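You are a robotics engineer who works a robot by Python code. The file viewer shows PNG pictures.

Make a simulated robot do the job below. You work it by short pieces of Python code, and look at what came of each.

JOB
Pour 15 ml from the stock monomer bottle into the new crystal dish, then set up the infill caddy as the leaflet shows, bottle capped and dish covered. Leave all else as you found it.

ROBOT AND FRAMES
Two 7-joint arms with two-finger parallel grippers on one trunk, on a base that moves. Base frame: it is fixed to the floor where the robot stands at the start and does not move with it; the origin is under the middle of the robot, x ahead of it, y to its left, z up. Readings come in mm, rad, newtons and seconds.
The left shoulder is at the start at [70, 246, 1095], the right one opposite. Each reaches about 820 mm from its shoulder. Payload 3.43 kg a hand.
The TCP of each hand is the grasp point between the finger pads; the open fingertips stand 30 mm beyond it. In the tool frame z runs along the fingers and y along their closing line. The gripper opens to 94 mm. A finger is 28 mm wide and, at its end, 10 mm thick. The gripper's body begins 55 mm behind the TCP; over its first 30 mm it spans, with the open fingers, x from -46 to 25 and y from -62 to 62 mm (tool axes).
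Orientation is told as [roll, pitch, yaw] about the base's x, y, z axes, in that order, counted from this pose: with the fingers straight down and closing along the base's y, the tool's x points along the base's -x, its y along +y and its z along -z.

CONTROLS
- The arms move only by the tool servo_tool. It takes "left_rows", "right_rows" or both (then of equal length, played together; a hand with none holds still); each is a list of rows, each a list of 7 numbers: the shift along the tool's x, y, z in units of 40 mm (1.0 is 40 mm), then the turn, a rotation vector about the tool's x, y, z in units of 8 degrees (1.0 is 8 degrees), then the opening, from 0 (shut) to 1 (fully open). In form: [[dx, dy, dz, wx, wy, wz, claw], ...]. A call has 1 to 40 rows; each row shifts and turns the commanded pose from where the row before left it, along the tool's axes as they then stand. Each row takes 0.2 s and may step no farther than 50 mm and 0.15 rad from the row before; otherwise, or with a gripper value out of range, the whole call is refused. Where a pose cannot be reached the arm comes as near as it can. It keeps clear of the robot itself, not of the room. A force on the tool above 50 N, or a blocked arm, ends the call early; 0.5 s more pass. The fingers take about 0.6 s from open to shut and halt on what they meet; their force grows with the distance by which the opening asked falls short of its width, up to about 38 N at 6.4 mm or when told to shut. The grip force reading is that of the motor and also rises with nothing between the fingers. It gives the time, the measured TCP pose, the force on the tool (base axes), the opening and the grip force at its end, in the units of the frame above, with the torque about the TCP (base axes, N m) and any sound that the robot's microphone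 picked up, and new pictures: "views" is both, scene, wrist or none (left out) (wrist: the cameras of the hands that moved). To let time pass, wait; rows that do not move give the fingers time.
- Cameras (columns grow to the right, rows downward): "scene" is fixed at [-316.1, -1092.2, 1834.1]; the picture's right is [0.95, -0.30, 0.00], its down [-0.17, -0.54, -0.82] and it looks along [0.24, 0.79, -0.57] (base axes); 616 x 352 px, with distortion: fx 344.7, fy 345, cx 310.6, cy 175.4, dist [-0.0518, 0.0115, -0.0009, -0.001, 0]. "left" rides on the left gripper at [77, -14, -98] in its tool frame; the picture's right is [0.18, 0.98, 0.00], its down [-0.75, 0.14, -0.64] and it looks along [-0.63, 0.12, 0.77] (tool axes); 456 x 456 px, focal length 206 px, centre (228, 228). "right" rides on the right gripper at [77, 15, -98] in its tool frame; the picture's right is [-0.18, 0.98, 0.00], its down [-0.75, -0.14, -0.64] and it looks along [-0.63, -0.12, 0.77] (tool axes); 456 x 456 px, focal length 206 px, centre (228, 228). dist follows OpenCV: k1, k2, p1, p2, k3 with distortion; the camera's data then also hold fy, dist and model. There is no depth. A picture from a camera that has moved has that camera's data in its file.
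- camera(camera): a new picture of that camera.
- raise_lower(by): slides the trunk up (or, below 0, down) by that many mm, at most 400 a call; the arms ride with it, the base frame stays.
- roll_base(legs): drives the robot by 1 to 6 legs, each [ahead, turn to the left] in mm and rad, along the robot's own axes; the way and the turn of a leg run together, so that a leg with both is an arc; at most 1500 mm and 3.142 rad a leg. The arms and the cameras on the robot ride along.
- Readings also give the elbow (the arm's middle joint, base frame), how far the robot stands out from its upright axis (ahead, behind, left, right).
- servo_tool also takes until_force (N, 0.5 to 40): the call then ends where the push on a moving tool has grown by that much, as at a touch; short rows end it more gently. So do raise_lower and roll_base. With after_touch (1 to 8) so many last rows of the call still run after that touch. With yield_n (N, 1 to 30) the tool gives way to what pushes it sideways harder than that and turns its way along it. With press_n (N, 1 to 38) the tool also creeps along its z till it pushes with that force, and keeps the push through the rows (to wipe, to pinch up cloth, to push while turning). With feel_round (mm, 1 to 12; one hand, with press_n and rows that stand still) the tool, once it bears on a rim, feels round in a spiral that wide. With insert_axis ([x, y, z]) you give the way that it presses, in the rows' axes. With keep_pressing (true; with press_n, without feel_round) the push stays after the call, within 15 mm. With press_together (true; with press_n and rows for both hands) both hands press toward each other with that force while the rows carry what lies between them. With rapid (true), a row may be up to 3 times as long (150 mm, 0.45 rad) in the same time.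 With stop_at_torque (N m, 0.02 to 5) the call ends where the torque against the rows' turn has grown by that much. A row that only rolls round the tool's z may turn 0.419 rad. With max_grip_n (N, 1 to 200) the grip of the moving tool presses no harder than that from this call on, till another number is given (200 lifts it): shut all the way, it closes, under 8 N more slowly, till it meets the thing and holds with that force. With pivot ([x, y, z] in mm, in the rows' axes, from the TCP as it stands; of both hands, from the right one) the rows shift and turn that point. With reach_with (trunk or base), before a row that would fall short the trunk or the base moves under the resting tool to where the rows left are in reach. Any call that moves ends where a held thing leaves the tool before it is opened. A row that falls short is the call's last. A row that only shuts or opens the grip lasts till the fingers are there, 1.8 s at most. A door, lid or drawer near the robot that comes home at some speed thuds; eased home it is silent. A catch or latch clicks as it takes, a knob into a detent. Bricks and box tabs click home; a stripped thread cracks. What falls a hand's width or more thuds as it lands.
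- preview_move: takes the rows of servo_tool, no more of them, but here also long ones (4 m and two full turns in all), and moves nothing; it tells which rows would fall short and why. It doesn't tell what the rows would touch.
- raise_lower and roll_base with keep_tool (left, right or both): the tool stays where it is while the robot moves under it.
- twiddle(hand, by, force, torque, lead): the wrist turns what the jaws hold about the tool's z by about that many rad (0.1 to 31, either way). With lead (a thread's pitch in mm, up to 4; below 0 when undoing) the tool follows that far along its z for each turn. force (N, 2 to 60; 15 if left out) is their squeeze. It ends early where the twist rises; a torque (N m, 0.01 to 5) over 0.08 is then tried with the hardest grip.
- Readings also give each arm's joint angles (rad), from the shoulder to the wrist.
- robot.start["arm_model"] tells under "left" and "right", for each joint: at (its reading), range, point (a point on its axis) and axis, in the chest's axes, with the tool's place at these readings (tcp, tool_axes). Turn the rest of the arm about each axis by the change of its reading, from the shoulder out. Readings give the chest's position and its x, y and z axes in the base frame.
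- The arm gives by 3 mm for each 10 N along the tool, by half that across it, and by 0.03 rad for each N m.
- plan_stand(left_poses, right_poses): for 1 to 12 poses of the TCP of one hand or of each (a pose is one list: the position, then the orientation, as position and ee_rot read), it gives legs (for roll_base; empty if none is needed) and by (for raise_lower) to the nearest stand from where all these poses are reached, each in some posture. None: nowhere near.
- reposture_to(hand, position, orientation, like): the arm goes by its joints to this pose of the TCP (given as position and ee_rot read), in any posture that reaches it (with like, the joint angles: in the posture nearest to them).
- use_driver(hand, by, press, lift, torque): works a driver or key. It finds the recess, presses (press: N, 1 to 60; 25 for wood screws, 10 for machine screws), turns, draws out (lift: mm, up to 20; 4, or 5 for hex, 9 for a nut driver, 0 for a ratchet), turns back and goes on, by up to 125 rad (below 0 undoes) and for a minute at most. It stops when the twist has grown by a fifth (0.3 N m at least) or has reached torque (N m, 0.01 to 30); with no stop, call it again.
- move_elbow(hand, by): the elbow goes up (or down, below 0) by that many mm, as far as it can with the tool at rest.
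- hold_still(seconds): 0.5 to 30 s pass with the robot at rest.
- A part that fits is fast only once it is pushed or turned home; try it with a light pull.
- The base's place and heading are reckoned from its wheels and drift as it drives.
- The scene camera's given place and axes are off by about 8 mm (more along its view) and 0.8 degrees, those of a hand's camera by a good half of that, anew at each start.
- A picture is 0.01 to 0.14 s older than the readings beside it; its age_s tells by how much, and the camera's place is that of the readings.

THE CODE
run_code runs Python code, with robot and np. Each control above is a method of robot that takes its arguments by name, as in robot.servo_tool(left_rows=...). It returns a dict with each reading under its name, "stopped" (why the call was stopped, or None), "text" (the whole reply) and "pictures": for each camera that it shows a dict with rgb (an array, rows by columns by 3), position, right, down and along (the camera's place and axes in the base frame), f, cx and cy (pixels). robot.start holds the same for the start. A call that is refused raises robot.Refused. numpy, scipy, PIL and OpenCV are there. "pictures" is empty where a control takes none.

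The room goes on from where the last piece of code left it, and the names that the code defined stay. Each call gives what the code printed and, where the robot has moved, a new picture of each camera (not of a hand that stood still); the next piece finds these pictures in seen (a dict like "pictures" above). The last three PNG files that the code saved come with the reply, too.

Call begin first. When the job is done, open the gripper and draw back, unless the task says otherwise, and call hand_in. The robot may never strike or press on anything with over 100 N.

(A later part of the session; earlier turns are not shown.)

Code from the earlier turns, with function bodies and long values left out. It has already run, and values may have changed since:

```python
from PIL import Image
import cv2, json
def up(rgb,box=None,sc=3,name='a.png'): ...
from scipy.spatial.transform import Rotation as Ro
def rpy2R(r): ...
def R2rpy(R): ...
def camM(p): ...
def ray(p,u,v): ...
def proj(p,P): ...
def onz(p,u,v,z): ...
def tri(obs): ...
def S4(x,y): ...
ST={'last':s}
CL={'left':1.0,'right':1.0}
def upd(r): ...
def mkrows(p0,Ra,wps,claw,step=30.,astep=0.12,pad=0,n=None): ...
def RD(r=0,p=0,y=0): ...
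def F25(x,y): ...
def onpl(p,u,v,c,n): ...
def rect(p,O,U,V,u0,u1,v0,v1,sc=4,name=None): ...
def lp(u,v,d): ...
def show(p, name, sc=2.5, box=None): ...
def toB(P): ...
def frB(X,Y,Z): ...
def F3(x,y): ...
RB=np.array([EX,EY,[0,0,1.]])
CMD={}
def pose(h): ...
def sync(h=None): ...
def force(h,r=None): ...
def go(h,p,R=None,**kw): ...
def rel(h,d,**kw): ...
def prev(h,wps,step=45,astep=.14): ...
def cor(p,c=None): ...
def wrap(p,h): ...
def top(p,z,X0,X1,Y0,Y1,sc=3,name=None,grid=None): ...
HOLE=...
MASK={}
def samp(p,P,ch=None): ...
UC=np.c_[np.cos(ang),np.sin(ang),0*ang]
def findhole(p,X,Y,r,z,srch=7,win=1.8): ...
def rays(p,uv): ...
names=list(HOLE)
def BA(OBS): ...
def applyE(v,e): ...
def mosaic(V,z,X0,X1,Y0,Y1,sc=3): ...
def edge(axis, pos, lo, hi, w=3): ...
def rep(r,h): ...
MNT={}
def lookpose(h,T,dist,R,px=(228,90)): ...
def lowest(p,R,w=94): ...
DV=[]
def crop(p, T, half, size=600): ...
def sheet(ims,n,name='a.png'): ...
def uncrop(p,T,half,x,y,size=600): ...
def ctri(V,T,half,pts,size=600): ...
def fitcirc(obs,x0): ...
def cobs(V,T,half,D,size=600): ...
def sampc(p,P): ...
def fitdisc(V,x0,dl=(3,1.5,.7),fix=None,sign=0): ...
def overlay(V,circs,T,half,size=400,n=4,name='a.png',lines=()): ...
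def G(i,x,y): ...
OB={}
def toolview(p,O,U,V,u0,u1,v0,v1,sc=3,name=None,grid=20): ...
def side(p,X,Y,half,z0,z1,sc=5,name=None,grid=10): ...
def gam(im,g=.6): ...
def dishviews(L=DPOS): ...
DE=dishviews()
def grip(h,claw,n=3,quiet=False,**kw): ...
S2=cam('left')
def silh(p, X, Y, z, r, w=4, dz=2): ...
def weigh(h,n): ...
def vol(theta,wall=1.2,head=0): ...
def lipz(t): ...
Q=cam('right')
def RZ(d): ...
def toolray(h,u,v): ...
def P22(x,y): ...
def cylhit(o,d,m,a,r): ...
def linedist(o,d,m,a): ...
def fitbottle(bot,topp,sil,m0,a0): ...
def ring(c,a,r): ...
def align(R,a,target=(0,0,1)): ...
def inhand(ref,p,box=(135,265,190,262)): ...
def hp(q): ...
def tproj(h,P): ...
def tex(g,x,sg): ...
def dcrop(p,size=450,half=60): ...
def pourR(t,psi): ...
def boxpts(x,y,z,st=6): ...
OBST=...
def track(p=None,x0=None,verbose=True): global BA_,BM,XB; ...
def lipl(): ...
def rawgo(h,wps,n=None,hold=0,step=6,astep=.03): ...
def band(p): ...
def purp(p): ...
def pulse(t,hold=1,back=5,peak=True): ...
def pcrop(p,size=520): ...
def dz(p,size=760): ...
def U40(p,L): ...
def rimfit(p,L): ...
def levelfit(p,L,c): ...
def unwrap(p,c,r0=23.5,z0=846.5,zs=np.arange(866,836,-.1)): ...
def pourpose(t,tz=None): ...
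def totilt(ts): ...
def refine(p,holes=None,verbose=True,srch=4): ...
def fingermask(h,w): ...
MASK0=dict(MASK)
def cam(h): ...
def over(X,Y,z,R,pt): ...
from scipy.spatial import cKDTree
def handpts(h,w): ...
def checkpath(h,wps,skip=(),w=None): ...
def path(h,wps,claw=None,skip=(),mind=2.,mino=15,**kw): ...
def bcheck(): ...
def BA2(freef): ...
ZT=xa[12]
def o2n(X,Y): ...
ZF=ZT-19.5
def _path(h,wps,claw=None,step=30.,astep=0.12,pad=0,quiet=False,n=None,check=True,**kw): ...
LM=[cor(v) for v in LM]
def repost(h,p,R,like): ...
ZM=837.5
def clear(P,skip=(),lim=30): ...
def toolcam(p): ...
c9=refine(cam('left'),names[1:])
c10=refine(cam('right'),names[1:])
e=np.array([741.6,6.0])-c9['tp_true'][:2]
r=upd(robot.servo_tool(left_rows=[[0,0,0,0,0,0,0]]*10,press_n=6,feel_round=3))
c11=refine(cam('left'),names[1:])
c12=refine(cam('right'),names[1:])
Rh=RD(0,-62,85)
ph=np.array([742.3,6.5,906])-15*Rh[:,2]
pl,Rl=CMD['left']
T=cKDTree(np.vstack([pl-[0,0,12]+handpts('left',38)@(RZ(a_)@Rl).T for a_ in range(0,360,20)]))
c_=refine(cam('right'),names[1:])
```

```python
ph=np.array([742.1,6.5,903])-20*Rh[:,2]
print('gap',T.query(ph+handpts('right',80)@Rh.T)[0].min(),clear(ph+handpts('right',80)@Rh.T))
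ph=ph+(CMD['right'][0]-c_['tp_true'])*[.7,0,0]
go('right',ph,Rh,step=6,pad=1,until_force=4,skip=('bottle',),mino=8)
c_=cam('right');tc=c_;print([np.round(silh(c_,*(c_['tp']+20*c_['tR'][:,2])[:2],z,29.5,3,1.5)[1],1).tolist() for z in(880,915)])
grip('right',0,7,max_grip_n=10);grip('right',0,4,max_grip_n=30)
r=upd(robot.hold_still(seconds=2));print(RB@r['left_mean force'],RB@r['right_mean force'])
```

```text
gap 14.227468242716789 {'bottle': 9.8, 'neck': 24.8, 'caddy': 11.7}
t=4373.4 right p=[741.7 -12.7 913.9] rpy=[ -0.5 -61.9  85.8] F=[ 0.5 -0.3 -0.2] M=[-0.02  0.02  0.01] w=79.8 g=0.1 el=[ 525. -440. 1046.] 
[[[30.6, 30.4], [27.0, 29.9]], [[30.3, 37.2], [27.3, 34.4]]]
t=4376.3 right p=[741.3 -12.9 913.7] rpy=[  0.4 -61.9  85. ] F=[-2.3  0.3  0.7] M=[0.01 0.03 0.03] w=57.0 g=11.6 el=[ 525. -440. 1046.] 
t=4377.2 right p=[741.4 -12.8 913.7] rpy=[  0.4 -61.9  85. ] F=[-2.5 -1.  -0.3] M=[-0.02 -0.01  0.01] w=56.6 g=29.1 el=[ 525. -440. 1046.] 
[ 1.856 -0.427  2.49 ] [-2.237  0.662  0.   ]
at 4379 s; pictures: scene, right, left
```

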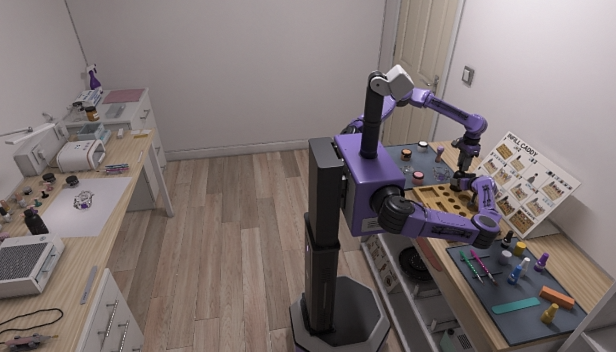

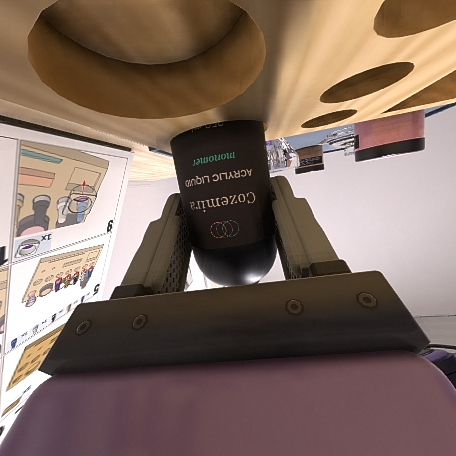

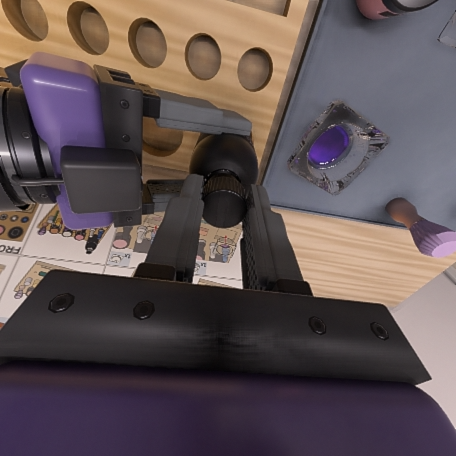

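```python
def extra(r): print([l for l in r['text'].split('\n') if not l.startswith(('left_','right_','chest','trunk','robot x','stands','time'))])
for i in range(2):
    r=upd(robot.servo_tool(left_rows=[[0,0,0,0,0,1.0,0]]*12,press_n=5,stop_at_torque=0.25));sync('left');rep(r,'left');rep(r,'right');extra(r)
    if r['stopped']: break
c_=cam('left');show(c_,'a.png',3,(100,150,356,356))
```

```text
t=4382.2 left p=[742.5   7.8 994.2] rpy=[  0.1   0.2 -95.6] F=[ 2.  -0.4  3.7] M=[ 0.1  -0.26  0.02] w=28.5 g=28.9 el=[ 494.  233. 1218.] 
t=4382.2 right p=[741.5 -12.5 913.5] rpy=[  0.2 -61.6  84.6] F=[-2.6  0.3  0.8] M=[-0.03  0.06  0.  ] w=56.4 g=29.2 el=[ 524. -443. 1044.] 
["left joints allow a turn about the tool's z of: [3.491, -4.189]"]
t=4385.2 left p=[742.1   7.2 994.1] rpy=[ -0.1   0.3 168.6] F=[ 2.3 -0.3  4.1] M=[-0.05 -0.22  0.03] w=28.5 g=29.6 el=[ 506.  241. 1174.] 
t=4385.2 right p=[741.4 -12.7 913.4] rpy=[  0.3 -61.9  84.9] F=[-1.3 -0.2 -0.8] M=[-0.03  0.11  0.01] w=56.4 g=28.9 el=[ 521. -445. 1044.] 
["left joints allow a turn about the tool's z of: [1.745, -5.76]"]
at 4385 s; pictures: scene, left, a.png
```

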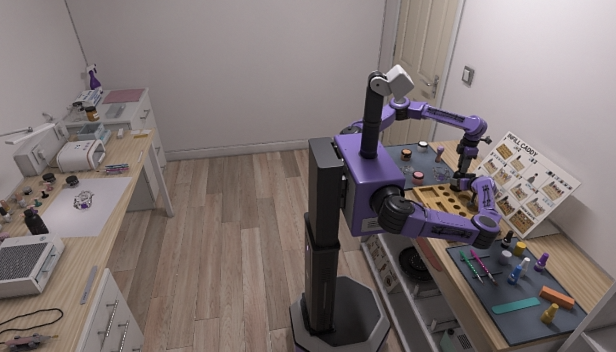

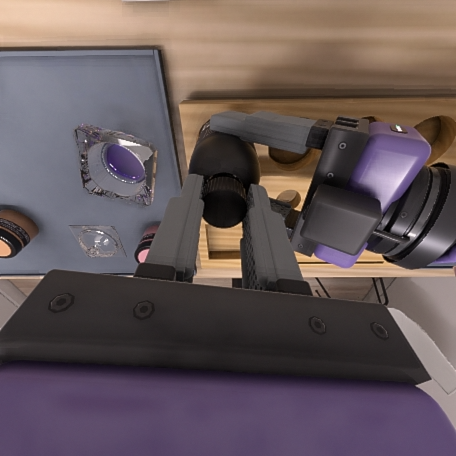

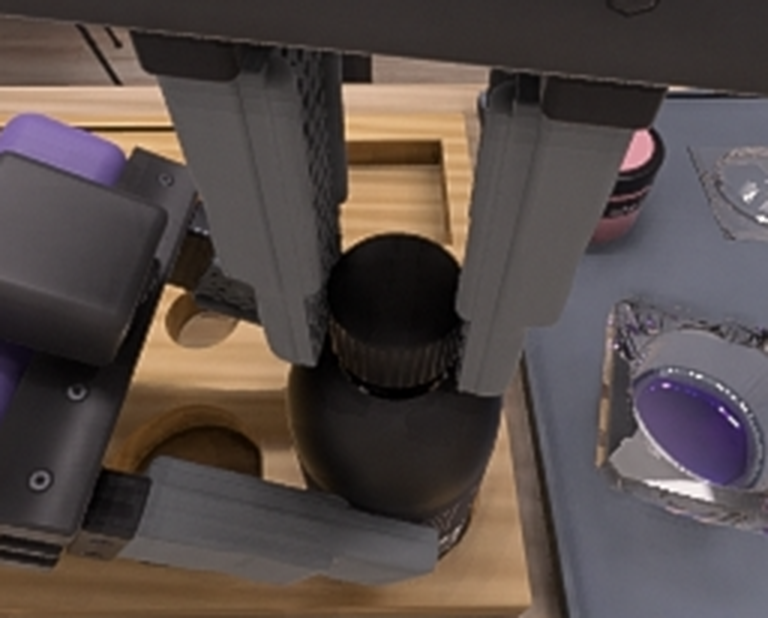

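```python
r=upd(robot.twiddle(hand='left',by=14,force=20,torque=0.45,lead=2.5));sync('left');rep(r,'left');rep(r,'right');extra(r)
print({k:v for k,v in r.items() if not k.startswith(('left_','right_','chest','text','pictures'))})
c_=cam('left');show(c_,'a.png',3,(100,150,356,356));c2=cam('right');show(c2,'b.png',3,(100,150,356,356))
```

```text
t=4416.7 left p=[743.1   6.2 991.4] rpy=[  -0.4    0.1 -120.8] F=[-0.4  0.6  0.3] M=[ 0.01 -0.01 -0.01] w=45.3 g=0.0 el=[ 489.  216. 1238.] STOP: the twist at the wrist rose to the torque asked for
t=4416.7 right p=[741.9 -12.6 913.4] rpy=[  0.1 -61.9  84.9] F=[ 1.1 -0.5  0.2] M=[ 0.02  0.02 -0.02] w=56.5 g=28.7 el=[ 524. -440. 1044.] STOP: the twist at the wrist rose to the torque asked for
['fingers rolled: 4.992', 'strokes: 4', 'stopped: the twist at the wrist rose to the torque asked for']
{'stopped': 'the twist at the wrist rose to the torque asked for', 'time': 4416.7, 'trunk travel left (down, up)': [-680.0, 160.0], 'robot x, y, heading': [161.4, -139.5, -0.13], 'stands out': [621.0, 272.0, 418.0, 387.0], 'fingers rolled': 4.992, 'strokes': 4}
at 4417 s; pictures: scene, left, a.png, b.png
```

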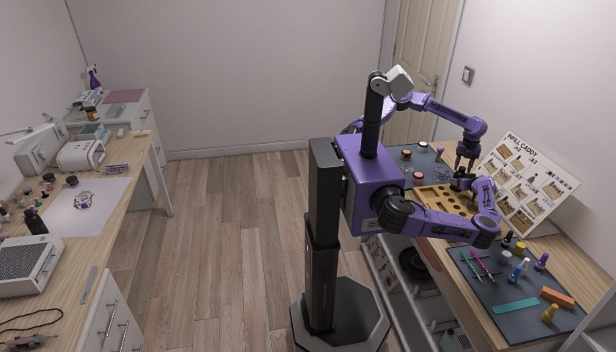

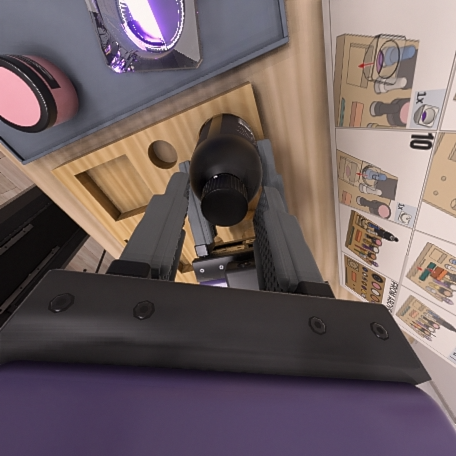

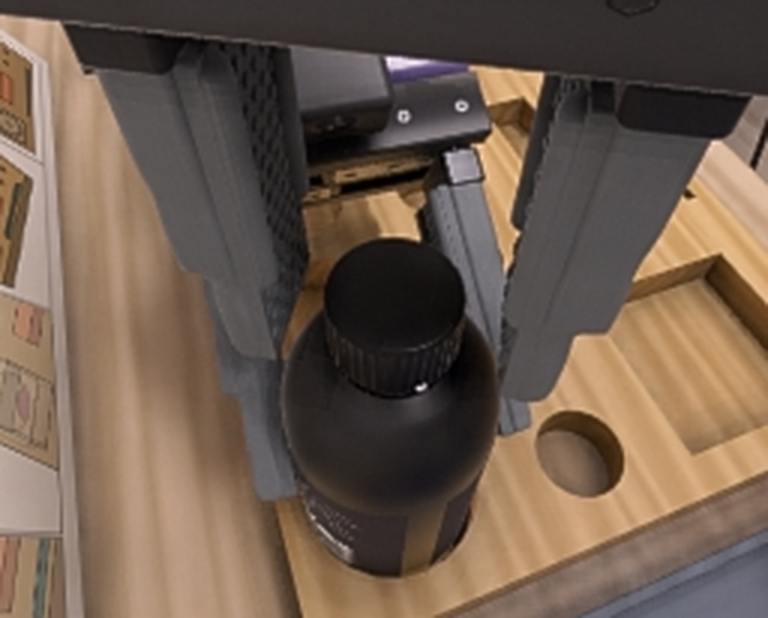

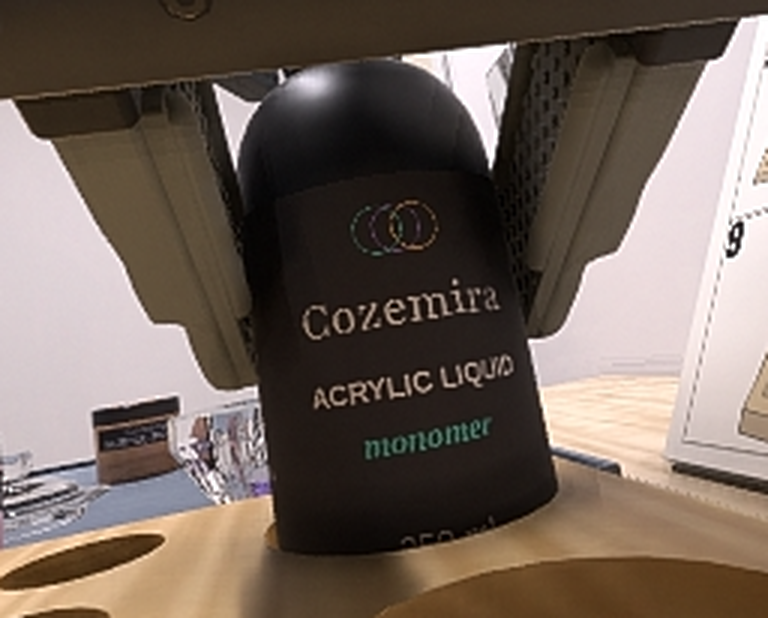

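```python
r=upd(robot.twiddle(hand='left',by=1.2,force=30,torque=0.65,lead=2.5));sync('left');rep(r,'left');extra(r)
CL['left']=r['left_grip_width']/94
grip('left',.55,3,max_grip_n=200)
rel('left',[0,0,70],step=12,skip=('neck','bottle'),mino=5)
grip('right',.85,5)
rel('right',[-5,-60,3],step=10,skip=('neck','bottle'),quiet=True)
go('right',[738,-130,1000],RD(0,-62,85),pad=1)
c_=refine(cam('right'),names[1:]);Image.fromarray(gam(side(c_,742.3,6.7,45,840,1000,6))).save('a.png')
```

```text
t=4430.6 left p=[743.3   6.  990.9] rpy=[ -0.3  -0.1 177.9] F=[0.2 0.4 0.4] M=[-0.01 -0.01  0.01] w=44.8 g=0.0 el=[ 497.  231. 1211.] STOP: the twist at the wrist rose to the torque asked for
['fingers rolled: 0.838', 'strokes: 2', 'stopped: the twist at the wrist rose to the torque asked for']
t=4431.6 left p=[743.1   6.3 991.3] rpy=[ -0.3  -0.1 177.9] F=[0.2 0.  1. ] M=[-0.    0.01  0.  ] w=51.5 g=0.0 el=[ 497.  231. 1211.] 
t=4433.3 left p=[ 743.     5.1 1060.6] rpy=[ -0.3   0.  177.9] F=[ 0.2  0.8 -0.2] M=[-0.03 -0.01  0.02] w=51.5 g=0.0 el=[ 486.  222. 1237.] 
t=4434.7 right p=[741.4 -11.3 913.3] rpy=[  0.1 -61.8  85. ] F=[-0.2  0.6 -0.6] M=[ 0.   -0.02 -0.02] w=79.5 g=0.0 el=[ 524. -442. 1048.] 
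t=4438.0 right p=[ 737.4 -132.5 1000. ] rpy=[  0.2 -61.8  84.9] F=[ 0.2 -0.2  0.4] M=[ 0.01 -0.02  0.03] w=79.5 g=0.1 el=[ 483. -535. 1086.] 
 refine right ['blue', 'pink', 'white'] 102 med 0.13 [-0.89 -0.17  1.01] [0.11 0.06 0.03]
at 4438 s; pictures: scene, right, left, a.png
```

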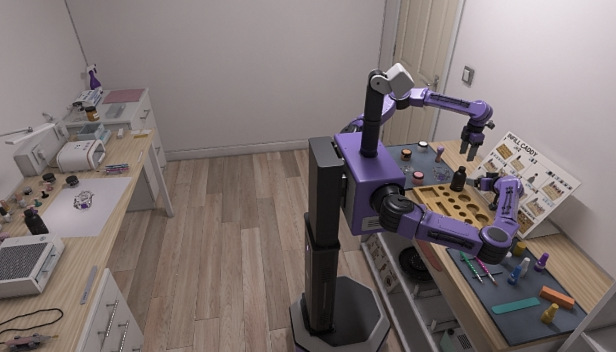

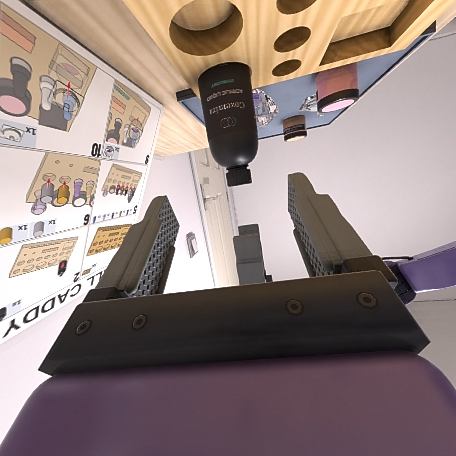

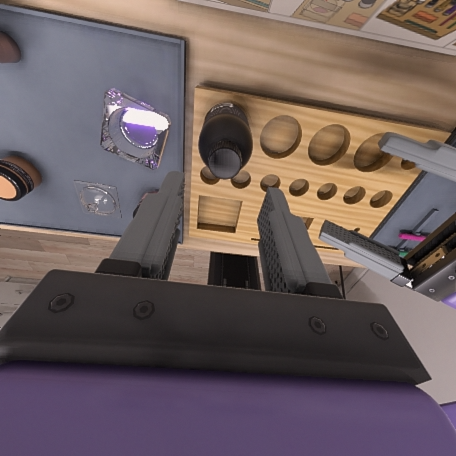

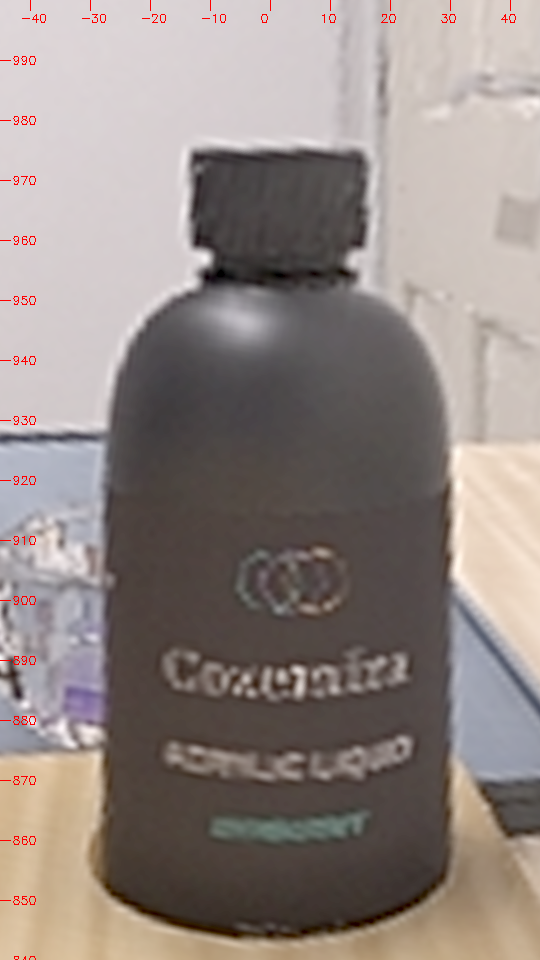

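```python
OBST['neck']=(742.5,6.7,16,976)
go('right',[660,-250,1050],RD(0,-35,50),quiet=True);go('right',[600,-430,1060],RD(0,0,0),claw=1.)
path('left',[([700,60,1070],RD(0,0,-90)),([660,130,1040],RD(0,0,0))],claw=.85,pad=1);j1=cam('left')
go('left',[690,300,1020],None,pad=1);j2=cam('left')
go('left',[790,370,1010],RD(0,-10,0),pad=1);j3=cam('left')
MASK['left']=MASK0['left']
for v in LM: v.pop('fl',None)
for nm in('pink','tan','whitej'):
    x,s_=fitdisc(LM+[j1,j2,j3],[*OB[nm][:2],884,21.3],sign=1);OB[nm]=x;print(nm,x,s_)
x,s_=fitdisc(LM+[j2,j3],[786.5,266,925,12.5],dl=(1.5,.7));OB['duster']=x;print(x)
S2n=cor(S2);D3n=cor(DV[3]);E3n=cor(DE[3])
sheet([side(S2n,*OB['whitej'][:2],35,825,935,6),side(cor(Q),*OB['pink'][:2],35,825,935,6),side(D3n,*OB['duster'][:2],35,825,935,6),side(E3n,*OB['duster'][:2],35,825,935,6)],4)
```

```text
t=4442.8 right p=[ 602.2 -431.9 1061. ] rpy=[ 0.  -0.1  0.2] F=[ 0.1 -0.8  0.3] M=[-0.02 -0.03  0.01] w=93.4 g=0.1 el=[ 332. -626. 1200.] 
t=4448.9 left p=[ 659.9  131.  1039.4] rpy=[ 0.1 -0.2  0.2] F=[ 0.6  0.2 -0.3] M=[ 0.03 -0.02  0.02] w=79.5 g=0.0 el=[ 360.  222. 1350.] 
t=4450.8 left p=[ 687.   297.4 1022. ] rpy=[ 0.2 -0.2  0.1] F=[-0.   0.3 -0.6] M=[0.03 0.01 0.02] w=79.5 g=0.2 el=[ 365.  289. 1308.] 
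t=4453.2 left p=[ 789.2  371.3 1010.2] rpy=[ -0.1 -10.1   0.1] F=[0.6 0.5 0.6] M=[ 0.   -0.02 -0.01] w=79.5 g=0.1 el=[ 434.  297. 1246.] 
pink [595.17 111.57 886.87  20.96] 0.73
tan [625.82 321.78 886.13  21.27] 0.63
whitej [753.11 386.09 887.49  21.27] 0.72
[787.15 265.57 929.76  13.08]
at 4453 s; pictures: scene, right, left, a.png
```

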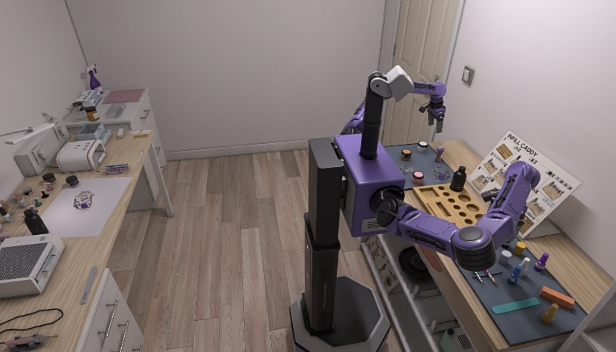

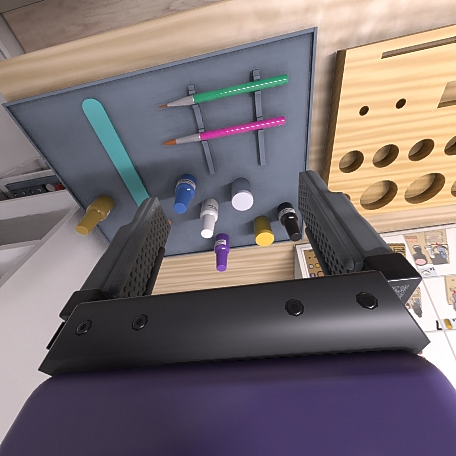

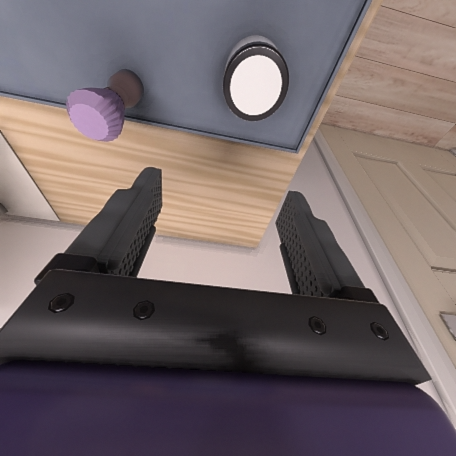

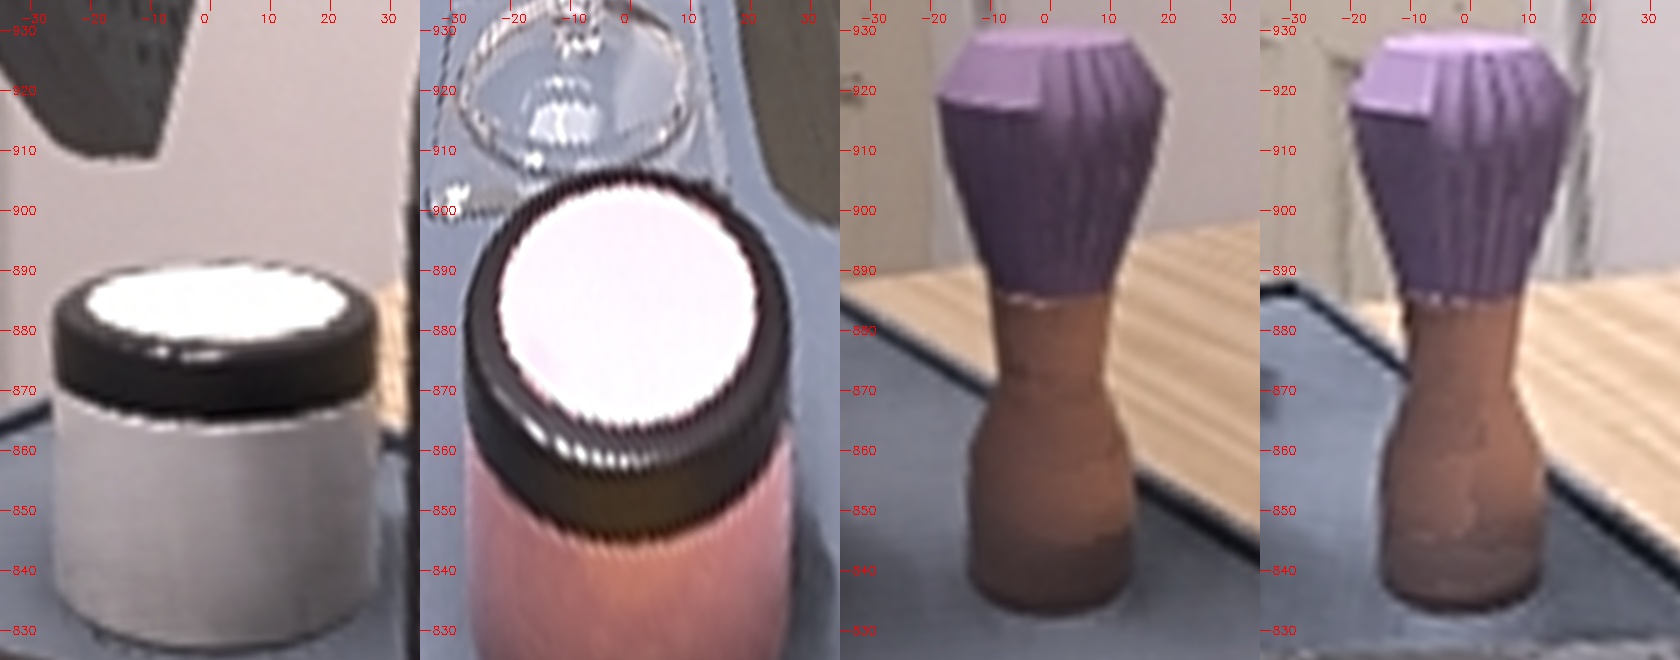

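```python
FL=np.diag([-1.,1,-1])
for nm in('pink','tan','whitej'): OBST[nm]=(*OB[nm][:2],27.2,886)
OBST['duster']=(787.2,265.6,19.5,929)
HELD={}
def pick_round(h,nm,x,zbot,ztcp,yaw,openw,sign=0,gf=15,zup=990,R=None):
    # x: top disc X,Y,z,r
    R=RD(0,0,yaw) if R is None else R;x=np.array(x,float);p0,R0_=CMD[h]
    zs=max(zup,p0[2]);hov=np.array([x[0],x[1],x[2]+42])
    path(h,[([p0[0],p0[1],zs],None),([x[0],x[1],max(zup,hov[2])],R),(hov,R)],claw=openw/94,pad=1,quiet=True)
    c=cam(h);y,s_=fitdisc([c],x,dl=(2,1,.6),fix=(2,3),sign=sign);print('seen at',y,s_)
    assert np.hypot(*(y-x)[:2])<7
    tgt=np.array([y[0],y[1],ztcp])-(c['tp']-CMD[h][0])*[1,1,0]
    r=go(h,tgt,R,step=5,until_force=4,skip=(nm,),pad=1,quiet=True)
    assert not r['stopped']
    r=grip(h,0,7,max_grip_n=gf);zt=pose(h)[0][2]*.5+CMD[h][0][2]*.5
    OBST.pop(nm,None)
    go(h,CMD[h][0]+[0,0,10],None,step=5,quiet=True,skip=('mat',));go(h,[*CMD[h][0][:2],zup],None,step=20,pad=1,quiet=True)
    HELD[h]=dict(nm=nm,ztop=x[2]-zt,zbot=zbot-zt,r=x[3],sign=sign);return measure_held(h)
def measure_held(h,name='a.png'):
    H=HELD[h];c=cam(h);m=MASK[h].copy();MASK[h]=np.zeros_like(m);MASK[h][285:]=True;tc=toolcam(c)
    y,s_=fitdisc([tc],[0,0,H['ztop'],H['r']],dl=(2,1,.6),fix=(2,3),sign=H['sign']);y2,s2=fitdisc([tc],y,dl=(1,.6),fix=(3,),sign=H['sign']);MASK[h]=m
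    print('in hand',y,s_,'free z',y2,s2,'w',c['w']);H['bot']=FL@np.array([y[0],y[1],H['zbot']])
    overlay([tc],[y],[0,0,H['ztop']-10],45,500,1,name);return c
FREE=[k for k in names if k!='bottle']
c=pick_round('left','pink',[*OB['pink'][:2],885.8,21.2],ZM,896,-90,74,sign=1,gf=20)
```

```text
seen at [595.67 112.03 885.8   21.2 ] 0.78
t=4461.7 left p=[596.  110.9 896.2] rpy=[  0.2   0.1 -90.1] F=[ 0.1 -0.7  0.4] M=[-0.02 -0.01  0.01] w=53.6 g=17.7 el=[ 396.  302. 1274.] 
in hand [  1.03   0.31 -10.31  21.2 ] 0.67 free z [ 0.71  0.2  -9.76 21.2 ] 0.68 w 53.6
at 4464 s; pictures: scene, left, a.png
```

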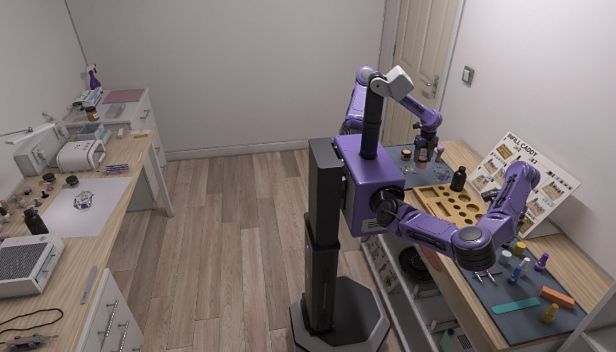

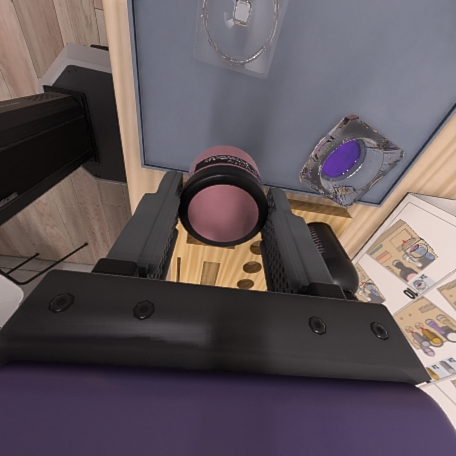

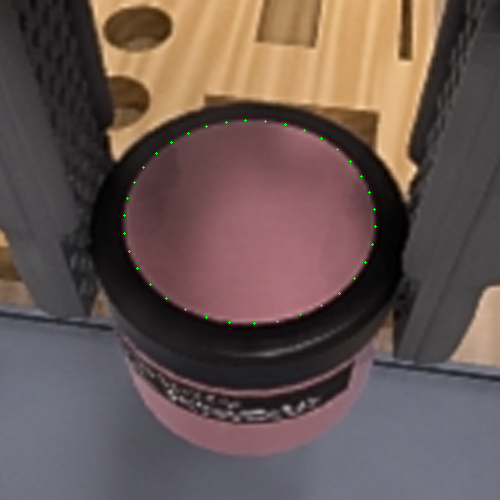

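```python
def heldpts(h):
    if h not in HELD: return np.zeros((0,3))
    H=HELD[h]
    if 'pts' in H: return H['pts']
    b=FL@H['bot'];return np.vstack([(np.array([b[0],b[1],z])+UC[::2]*H.get('R',27))@FL for z in np.linspace(b[2],H['ztop'],6)])
_hp=handpts
def checkpath(h,wps,skip=(),w=None):
    o='left' if h=='right' else 'right';po,Ro2=pose(o);T=cKDTree(po+np.vstack([handpts(o,ST['last'][o+'_grip_width']),heldpts(o)])@Ro2.T)
    ws={round(ST['last'][h+'_grip_width'])}|({round(94*CL[h])} if CL[h]>0 else set())
    H=np.vstack([handpts(h,w_) for w_ in ws]);Hh=heldpts(h);p,R=CMD[h];out={}
    for wp in wps:
        p1=np.array(wp[0],float);R1=wp[1] if wp[1] is not None else R;rv=Ro.from_matrix(R.T@R1).as_rotvec()
        k=max(1,int(max(np.linalg.norm(p1-p)/12,np.linalg.norm(rv)/.1)))
        for i in range(1,k+1):
            Ri=R@Ro.from_rotvec(rv*i/k).as_matrix();pi=p+(p1-p)*i/k;P=pi+H@Ri.T;c=clear(P,skip,12)
            if len(Hh) and 'held' not in skip:
                P2=pi+Hh@Ri.T;c.update({'held-'+a:b for a,b in clear(P2,skip,12).items()});P=np.vstack([P,P2])
            d=T.query(P[::2],distance_upper_bound=40)[0].min()
            if d<30: c['other']=round(float(d),1)
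            for kk,v in c.items(): out[kk]=min(v,out.get(kk,99))
        p,R=p1,R1
    return out
def fullmask(c):
    h=c['h'];m=fingermask(h,c['w']).astype(np.uint8);Hh=heldpts(h)
    if len(Hh): cv2.fillConvexPoly(m,cv2.convexHull(tproj(h,Hh).astype(np.int32)),1)
    for k,(X,Y,r_,z) in OBST.items():
        P=np.vstack([np.array([X,Y,zz])+UC*(r_+1) for zz in(ZT if k!='neck' else 935,z)]);d=(P-c['position'])@c['along'];P=P[d>15]
        if len(P)>3: cv2.fillConvexPoly(m,cv2.convexHull(np.clip(proj(c,P),-3000,3000).astype(np.int32)),1)
    return cv2.dilate(m,np.ones((3,3)))>0
def locate(h,verbose=True):
    c=cam(h);MASK[h]=fullmask(c);return refine(c,FREE,verbose)
def aim(h,XY,tol=.45,n=4,skip=()):
    for i in range(n):
        q=locate(h,i==0);b=q['tp_true']+q['tR_true']@HELD[h]['bot'];e=np.array(XY[:2])-b[:2];print('  bottom',b.round(2),'err',e.round(2))
        if np.hypot(*e)<tol or i==n-1: break
        rel(h,[*(e*(.9 if i==0 else .7)),0],pad=2,quiet=True,skip=skip,check=False)
    return q,b,e
def over_hole(h,XY,R,via=(),zup=990,skip=()):
    t=np.array([XY[0],XY[1],ZT+3.5])-R@HELD[h]['bot']
    path(h,[*via,([t[0],t[1],max(zup,t[2]+20)],R)],quiet=True,step=25);go(h,t+[0,0,12],R,step=18,quiet=True,skip=skip);go(h,t,R,step=5,pad=2,quiet=True,skip=skip+('caddy',))
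def sink(h,b,e,uf=3,skip=(),floor=None):
    floor=ZF if floor is None else floor
    z0=pose(h)[0][2];r=rel(h,[*(e*.5),-(b[2]-floor)-2.5],step=1.5,until_force=uf,skip=('caddy','held')+skip,quiet=True)
    dz=z0-pose(h)[0][2];r2=upd(robot.hold_still(seconds=1));print('  sank %.1f of %.1f'%(dz,b[2]-floor),'F',(RB@r2[h+'_mean force']).round(1));return b[2]-floor-dz
def viewhole(q,XY,half=50,name='a.png'):
    overlay([q],[[XY[0],XY[1],ZT,XY[2] if len(XY)>2 else 1]],[XY[0],XY[1],ZT+10],half,600,1,name)
HELD['left']['R']=27
Rj=RD(0,0,-90)
over_hole('left',HOLE['pink'],Rj,via=[([620,-68,1000],Rj)],zup=1000)
q,b,e=aim('left',HOLE['pink'],skip=('caddy',));viewhole(q,HOLE['pink'])
```

```text
refine left ['black', 'white'] 60 med 0.08 [-0.98 -0.29  0.41] [-0.01 -0.    0.02]
  bottom [740.28 -69.01 865.3 ] err [1.71 1.07]
  bottom [742.68 -68.48 865.04] err [-0.69  0.54]
  bottom [742.33 -67.24 863.32] err [-0.34 -0.71]
  bottom [740.56 -68.44 863.81] err [1.43 0.5 ]
at 4472 s; pictures: scene, left, a.png
```

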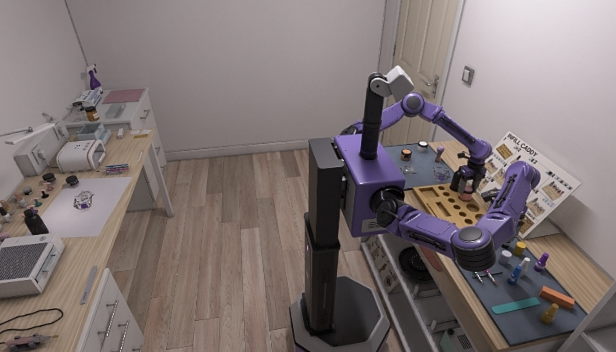

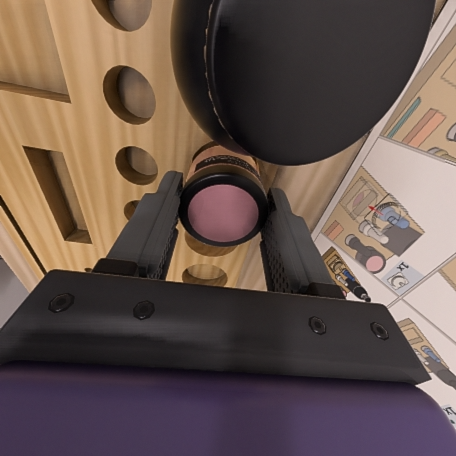

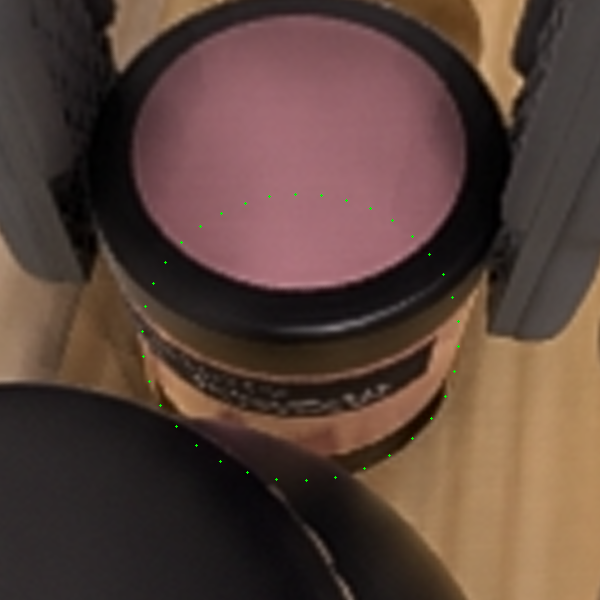

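```python
def aim(h,XY,n=3,skip=()):
    c=np.zeros(2);I=[]
    for i in range(n):
        q=locate(h,i==0);b=q['tp_true']+q['tR_true']@HELD[h]['bot'];e=np.array(XY[:2])-b[:2];I.append(c+e);d=np.mean(I,0)-c
        print('  bottom',b.round(2),'err',e.round(2))
        if i==n-1: break
        rel(h,[*d,0],pad=1,quiet=True,skip=skip,check=False);c=c+d
    return q,b,2*d
left=sink('left',b,e)
```

```text
sank 26.8 of 24.4 F [-0.2  0.   0.6]
at 4477 s; pictures: scene, left
```

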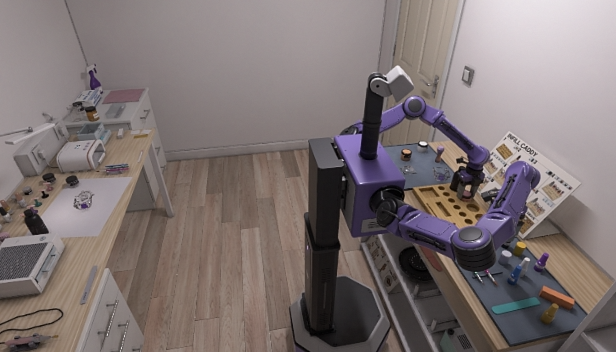

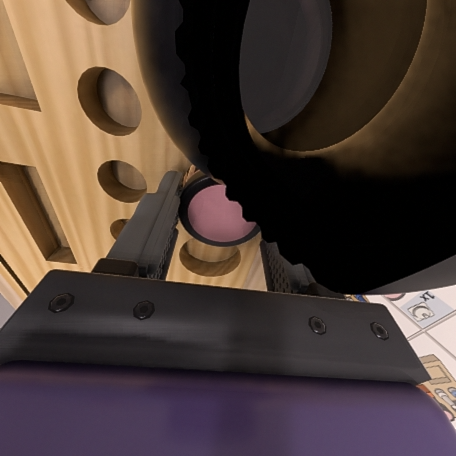

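```python
def release(h,w,nm,XY,R_,ztop,zup=1000,skip=()):
    grip(h,w/94,5,quiet=True);HELD.pop(h,None)
    go(h,CMD[h][0]+[0,0,30],None,step=8,quiet=True,skip=skip+('caddy',));go(h,[*CMD[h][0][:2],zup],None,step=20,pad=1,quiet=True,skip=skip)
    OBST[nm]=(XY[0],XY[1],R_,ztop)
    if nm in FREE: FREE.remove(nm)
def handpts(h,w):
    P=_hp(h,w);return np.vstack([P,boxpts((-13,13),(-13,13),(-20,0))@MNT[h][1]+MNT[h][0]])
release('left',66,'pink',HOLE['pink'],27.2,888,zup=1010,skip=('neck',))
go('left',[700,-90,1020],RD(0,0,-30),pad=1,quiet=True);q=locate('left')
MASK['left']=fingermask('left',66);q.pop('fl',None);print(fitdisc([q],[*HOLE['pink'][:2],888,21.2],dl=(1.5,.7),fix=(3,),sign=1))
sheet([gam(crop(q,[742,-40,900],110,600))],1,'b.png')
path('left',[([640,0,1020],RD(0,0,-60))],quiet=True)
c=pick_round('left','whitej',[*OB['whitej'][:2],885.8,21.2],ZM,896,-60,74,sign=1,gf=20,zup=1010)
```

```text
refine left ['black', 'blue', 'gold', 'green', 'mag', 'purple', 'silver', 'white', 'whitej', 'yellow'] 360 med 0.11 [ 0.32 -1.   -0.8 ] [ 0.06 -0.03 -0.19]
(array([742.74, -67.95, 885.98,  21.2 ]), np.float64(0.82))
seen at [754.23 386.15 885.8   21.2 ] 0.9
t=4494.4 left p=[754.9 385.5 896.4] rpy=[  0.   -0.4 -60.2] F=[-0.1  0.2  0.4] M=[-0.    0.02 -0.01] w=54.0 g=18.1 el=[ 440.  325. 1193.] 
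in hand [ -1.87   0.17 -10.39  21.2 ] 0.81 free z [ -1.31   0.3  -11.15  21.2 ] 0.82 w 54.0
at 4497 s; pictures: scene, left, b.png, a.png
```

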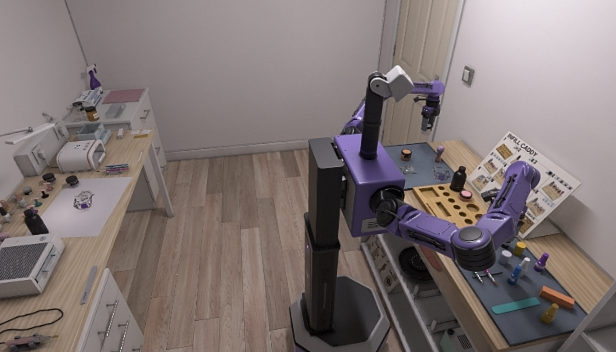

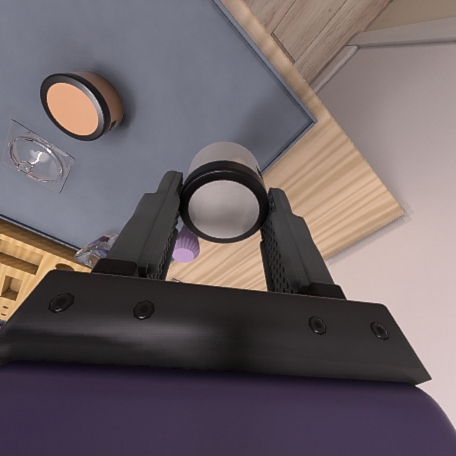

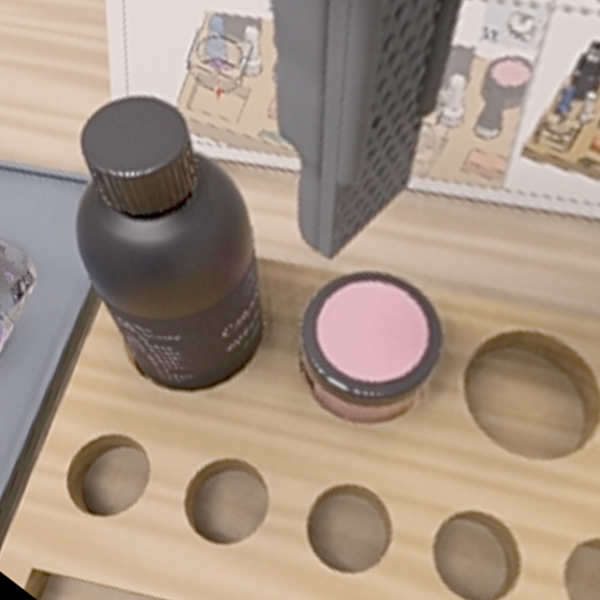

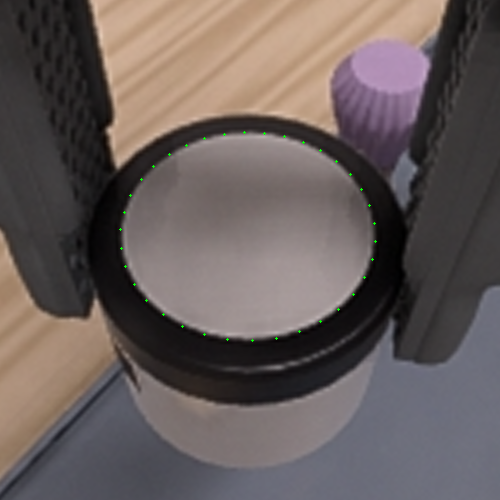

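```python
ZF=838.
HELD['left']['R']=27;Rj=RD(0,0,-60)
over_hole('left',HOLE['whitej'],Rj,via=[([650,120,1010],Rj),([650,-100,1010],Rj)],zup=1000)
q,b,e=aim('left',HOLE['whitej'],skip=('caddy',));viewhole(q,HOLE['whitej'])
left=sink('left',b,e)
```

```text
refine left ['gold', 'purple', 'silver', 'yellow'] 144 med 0.09 [-0.13 -0.34  0.37] [-0.04  0.    0.03]
  bottom [ 744.23 -138.27  861.69] err [-2.5   1.71]
  bottom [ 739.74 -136.76  861.07] err [2.  0.2]
  bottom [ 740.84 -137.09  860.34] err [0.9  0.53]
t=4510.6 left p=[ 743.1 -136.6  896.1] rpy=[ -0.2   0.1 -60.2] F=[0.1 0.1 0.7] M=[ 0.   -0.02 -0.03] w=54.0 g=18.7 el=[ 506.   62. 1219.] STOP: stopped in row 17 (left hand): the force on the tool changed by as much as was asked; the commanded pose now lies on the row's line, as far along as the tool got
  sank 24.3 of 22.3 F [-0.2  0.   0.8]
at 4512 s; pictures: scene, left, a.png
```

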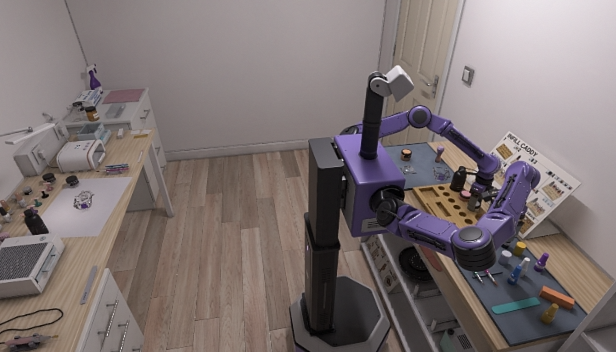

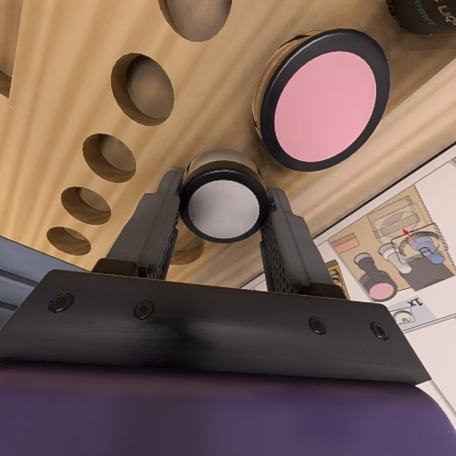

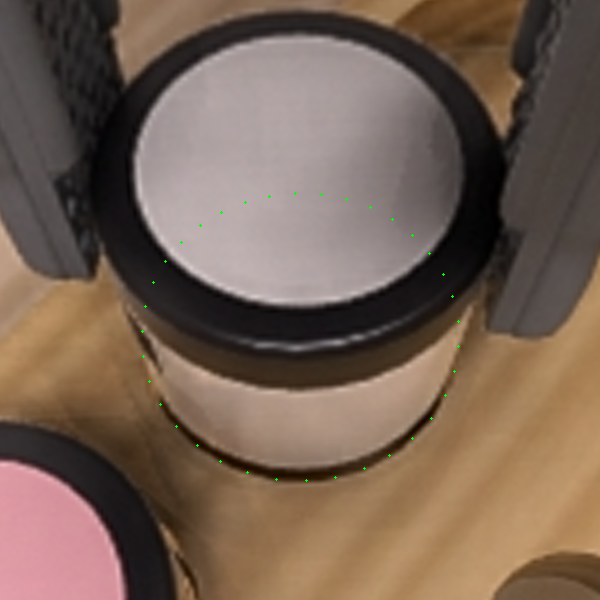

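```python
release('left',66,'whitej',HOLE['whitej'],27.2,887,zup=1000)
go('right',[570,-490,1080],None,quiet=True)
path('left',[([650,-60,1010],RD(0,0,-60))],quiet=True)
c=pick_round('left','tan',[*OB['tan'][:2],885.8,21.2],ZM,896,-60,74,sign=1,gf=20,zup=1000)
HELD['left']['R']=27;Rj=RD(0,0,-55)
over_hole('left',HOLE['tan'],Rj,via=[([630,120,1000],Rj),([650,-150,1000],Rj)],zup=985)
q,b,e=aim('left',HOLE['tan'],skip=('caddy',));viewhole(q,HOLE['tan'],name='b.png')
left=sink('left',b,e)
```

```text
seen at [627.15 321.87 885.8   21.2 ] 0.7
t=4527.0 left p=[628.  323.8 897.4] rpy=[  0.1  -0.1 -60.2] F=[-0.2 -0.1  0.4] M=[-0.01  0.03  0.  ] w=53.8 g=18.1 el=[ 303.  407. 1141.] 
in hand [  2.61   0.23 -11.07  21.2 ] 0.54 free z [  2.85   0.33 -11.53  21.2 ] 0.55 w 53.8
 refine left ['green', 'mag', 'purple', 'silver', 'yellow'] 169 med 0.09 [-0.44  1.17 -1.25] [ 0.03  0.   -0.08]
  bottom [ 741.14 -202.86  859.97] err [ 0.35 -2.26]
  bottom [ 742.99 -203.98  861.17] err [-1.5  -1.14]
  bottom [ 740.38 -208.14  860.14] err [1.12 3.02]
t=4541.9 left p=[ 739.6 -206.1  902.8] rpy=[  0.4   0.2 -55.2] F=[ 0.7  1.6 -0.3] M=[ 0.06 -0.06  0.01] w=53.8 g=17.8 el=[ 518.   33. 1169.] STOP: stopped in row 15 (left hand): the force on the tool changed by as much as was asked; the commanded pose now lies on the row's line, as far along as the tool got
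  sank 16.7 of 22.1 F [ 1.4  1.3 -0.2]
at 4543 s; pictures: scene, right, left, a.png, b.png
```

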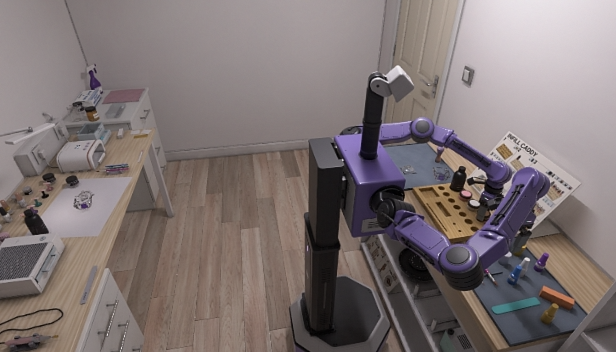

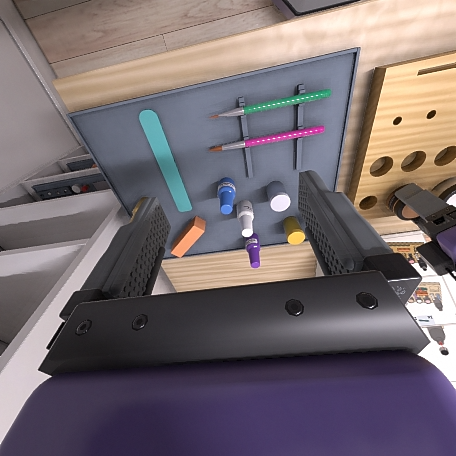

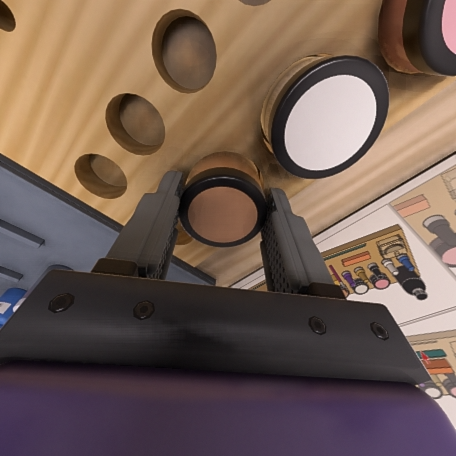

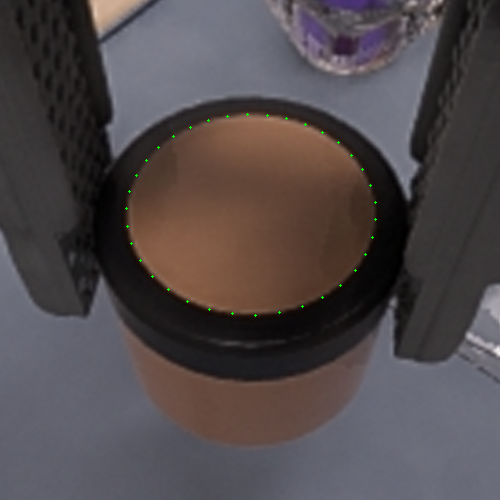

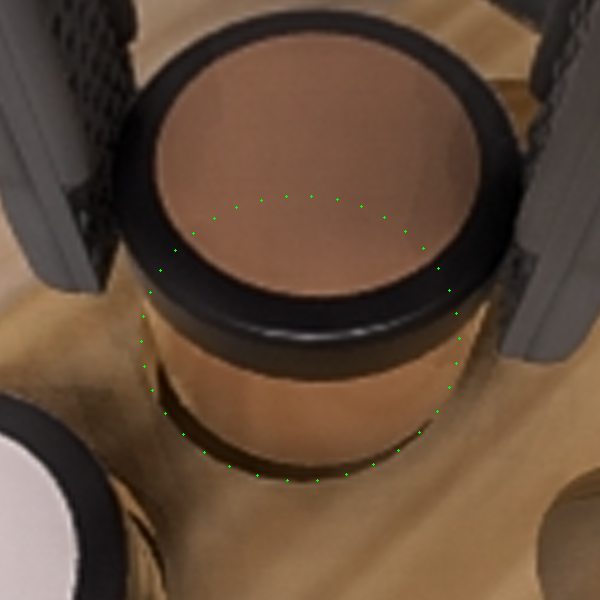

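```python
def finish(h,left,tries=3,uf=3.5):
    for i in range(tries):
        if left<1.2: break
        F=RB@ST['last'][h+'_mean force'];d=np.clip(F[:2]*.35,-.8,.8);z0=pose(h)[0][2]
        rel(h,[*d,-left-2.5],step=1.2,until_force=uf,skip=('caddy','held'),quiet=True,check=False)
        r2=upd(robot.hold_still(seconds=1));left-=z0-pose(h)[0][2];print('  left %.1f'%left,'F',(RB@r2[h+'_mean force']).round(1))
    return left
left=finish('left',left)
if left<1.5:
    release('left',66,'tan',HOLE['tan'],27.2,887,zup=990)
    go('left',[690,-150,1020],RD(0,0,-20),pad=2,quiet=True);q=locate('left');MASK['left']=fingermask('left',66);q.pop('fl',None)
    for nm in('pink','whitej','tan'): print(nm,fitdisc([q],[*HOLE[nm][:2],886,21.2],dl=(1.5,.7),fix=(3,),sign=1))
    sheet([gam(crop(q,[742,-140,880],130,700))],1,'b.png')
```

```text
left -0.9 F [0.4 0.8 2.4]
 refine left ['black', 'blue', 'gold', 'green', 'mag', 'purple', 'silver', 'white', 'yellow'] 324 med 0.10 [ 0.29  0.07 -0.47] [-0.06 -0.03 -0.01]
pink (array([743.27, -67.56, 885.31,  21.2 ]), np.float64(0.88))
whitej (array([ 742.23, -135.74,  886.94,   21.2 ]), np.float64(0.91))
tan (array([ 741.67, -206.85,  884.97,   21.2 ]), np.float64(0.56))
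at 4552 s; pictures: scene, left, b.png
```

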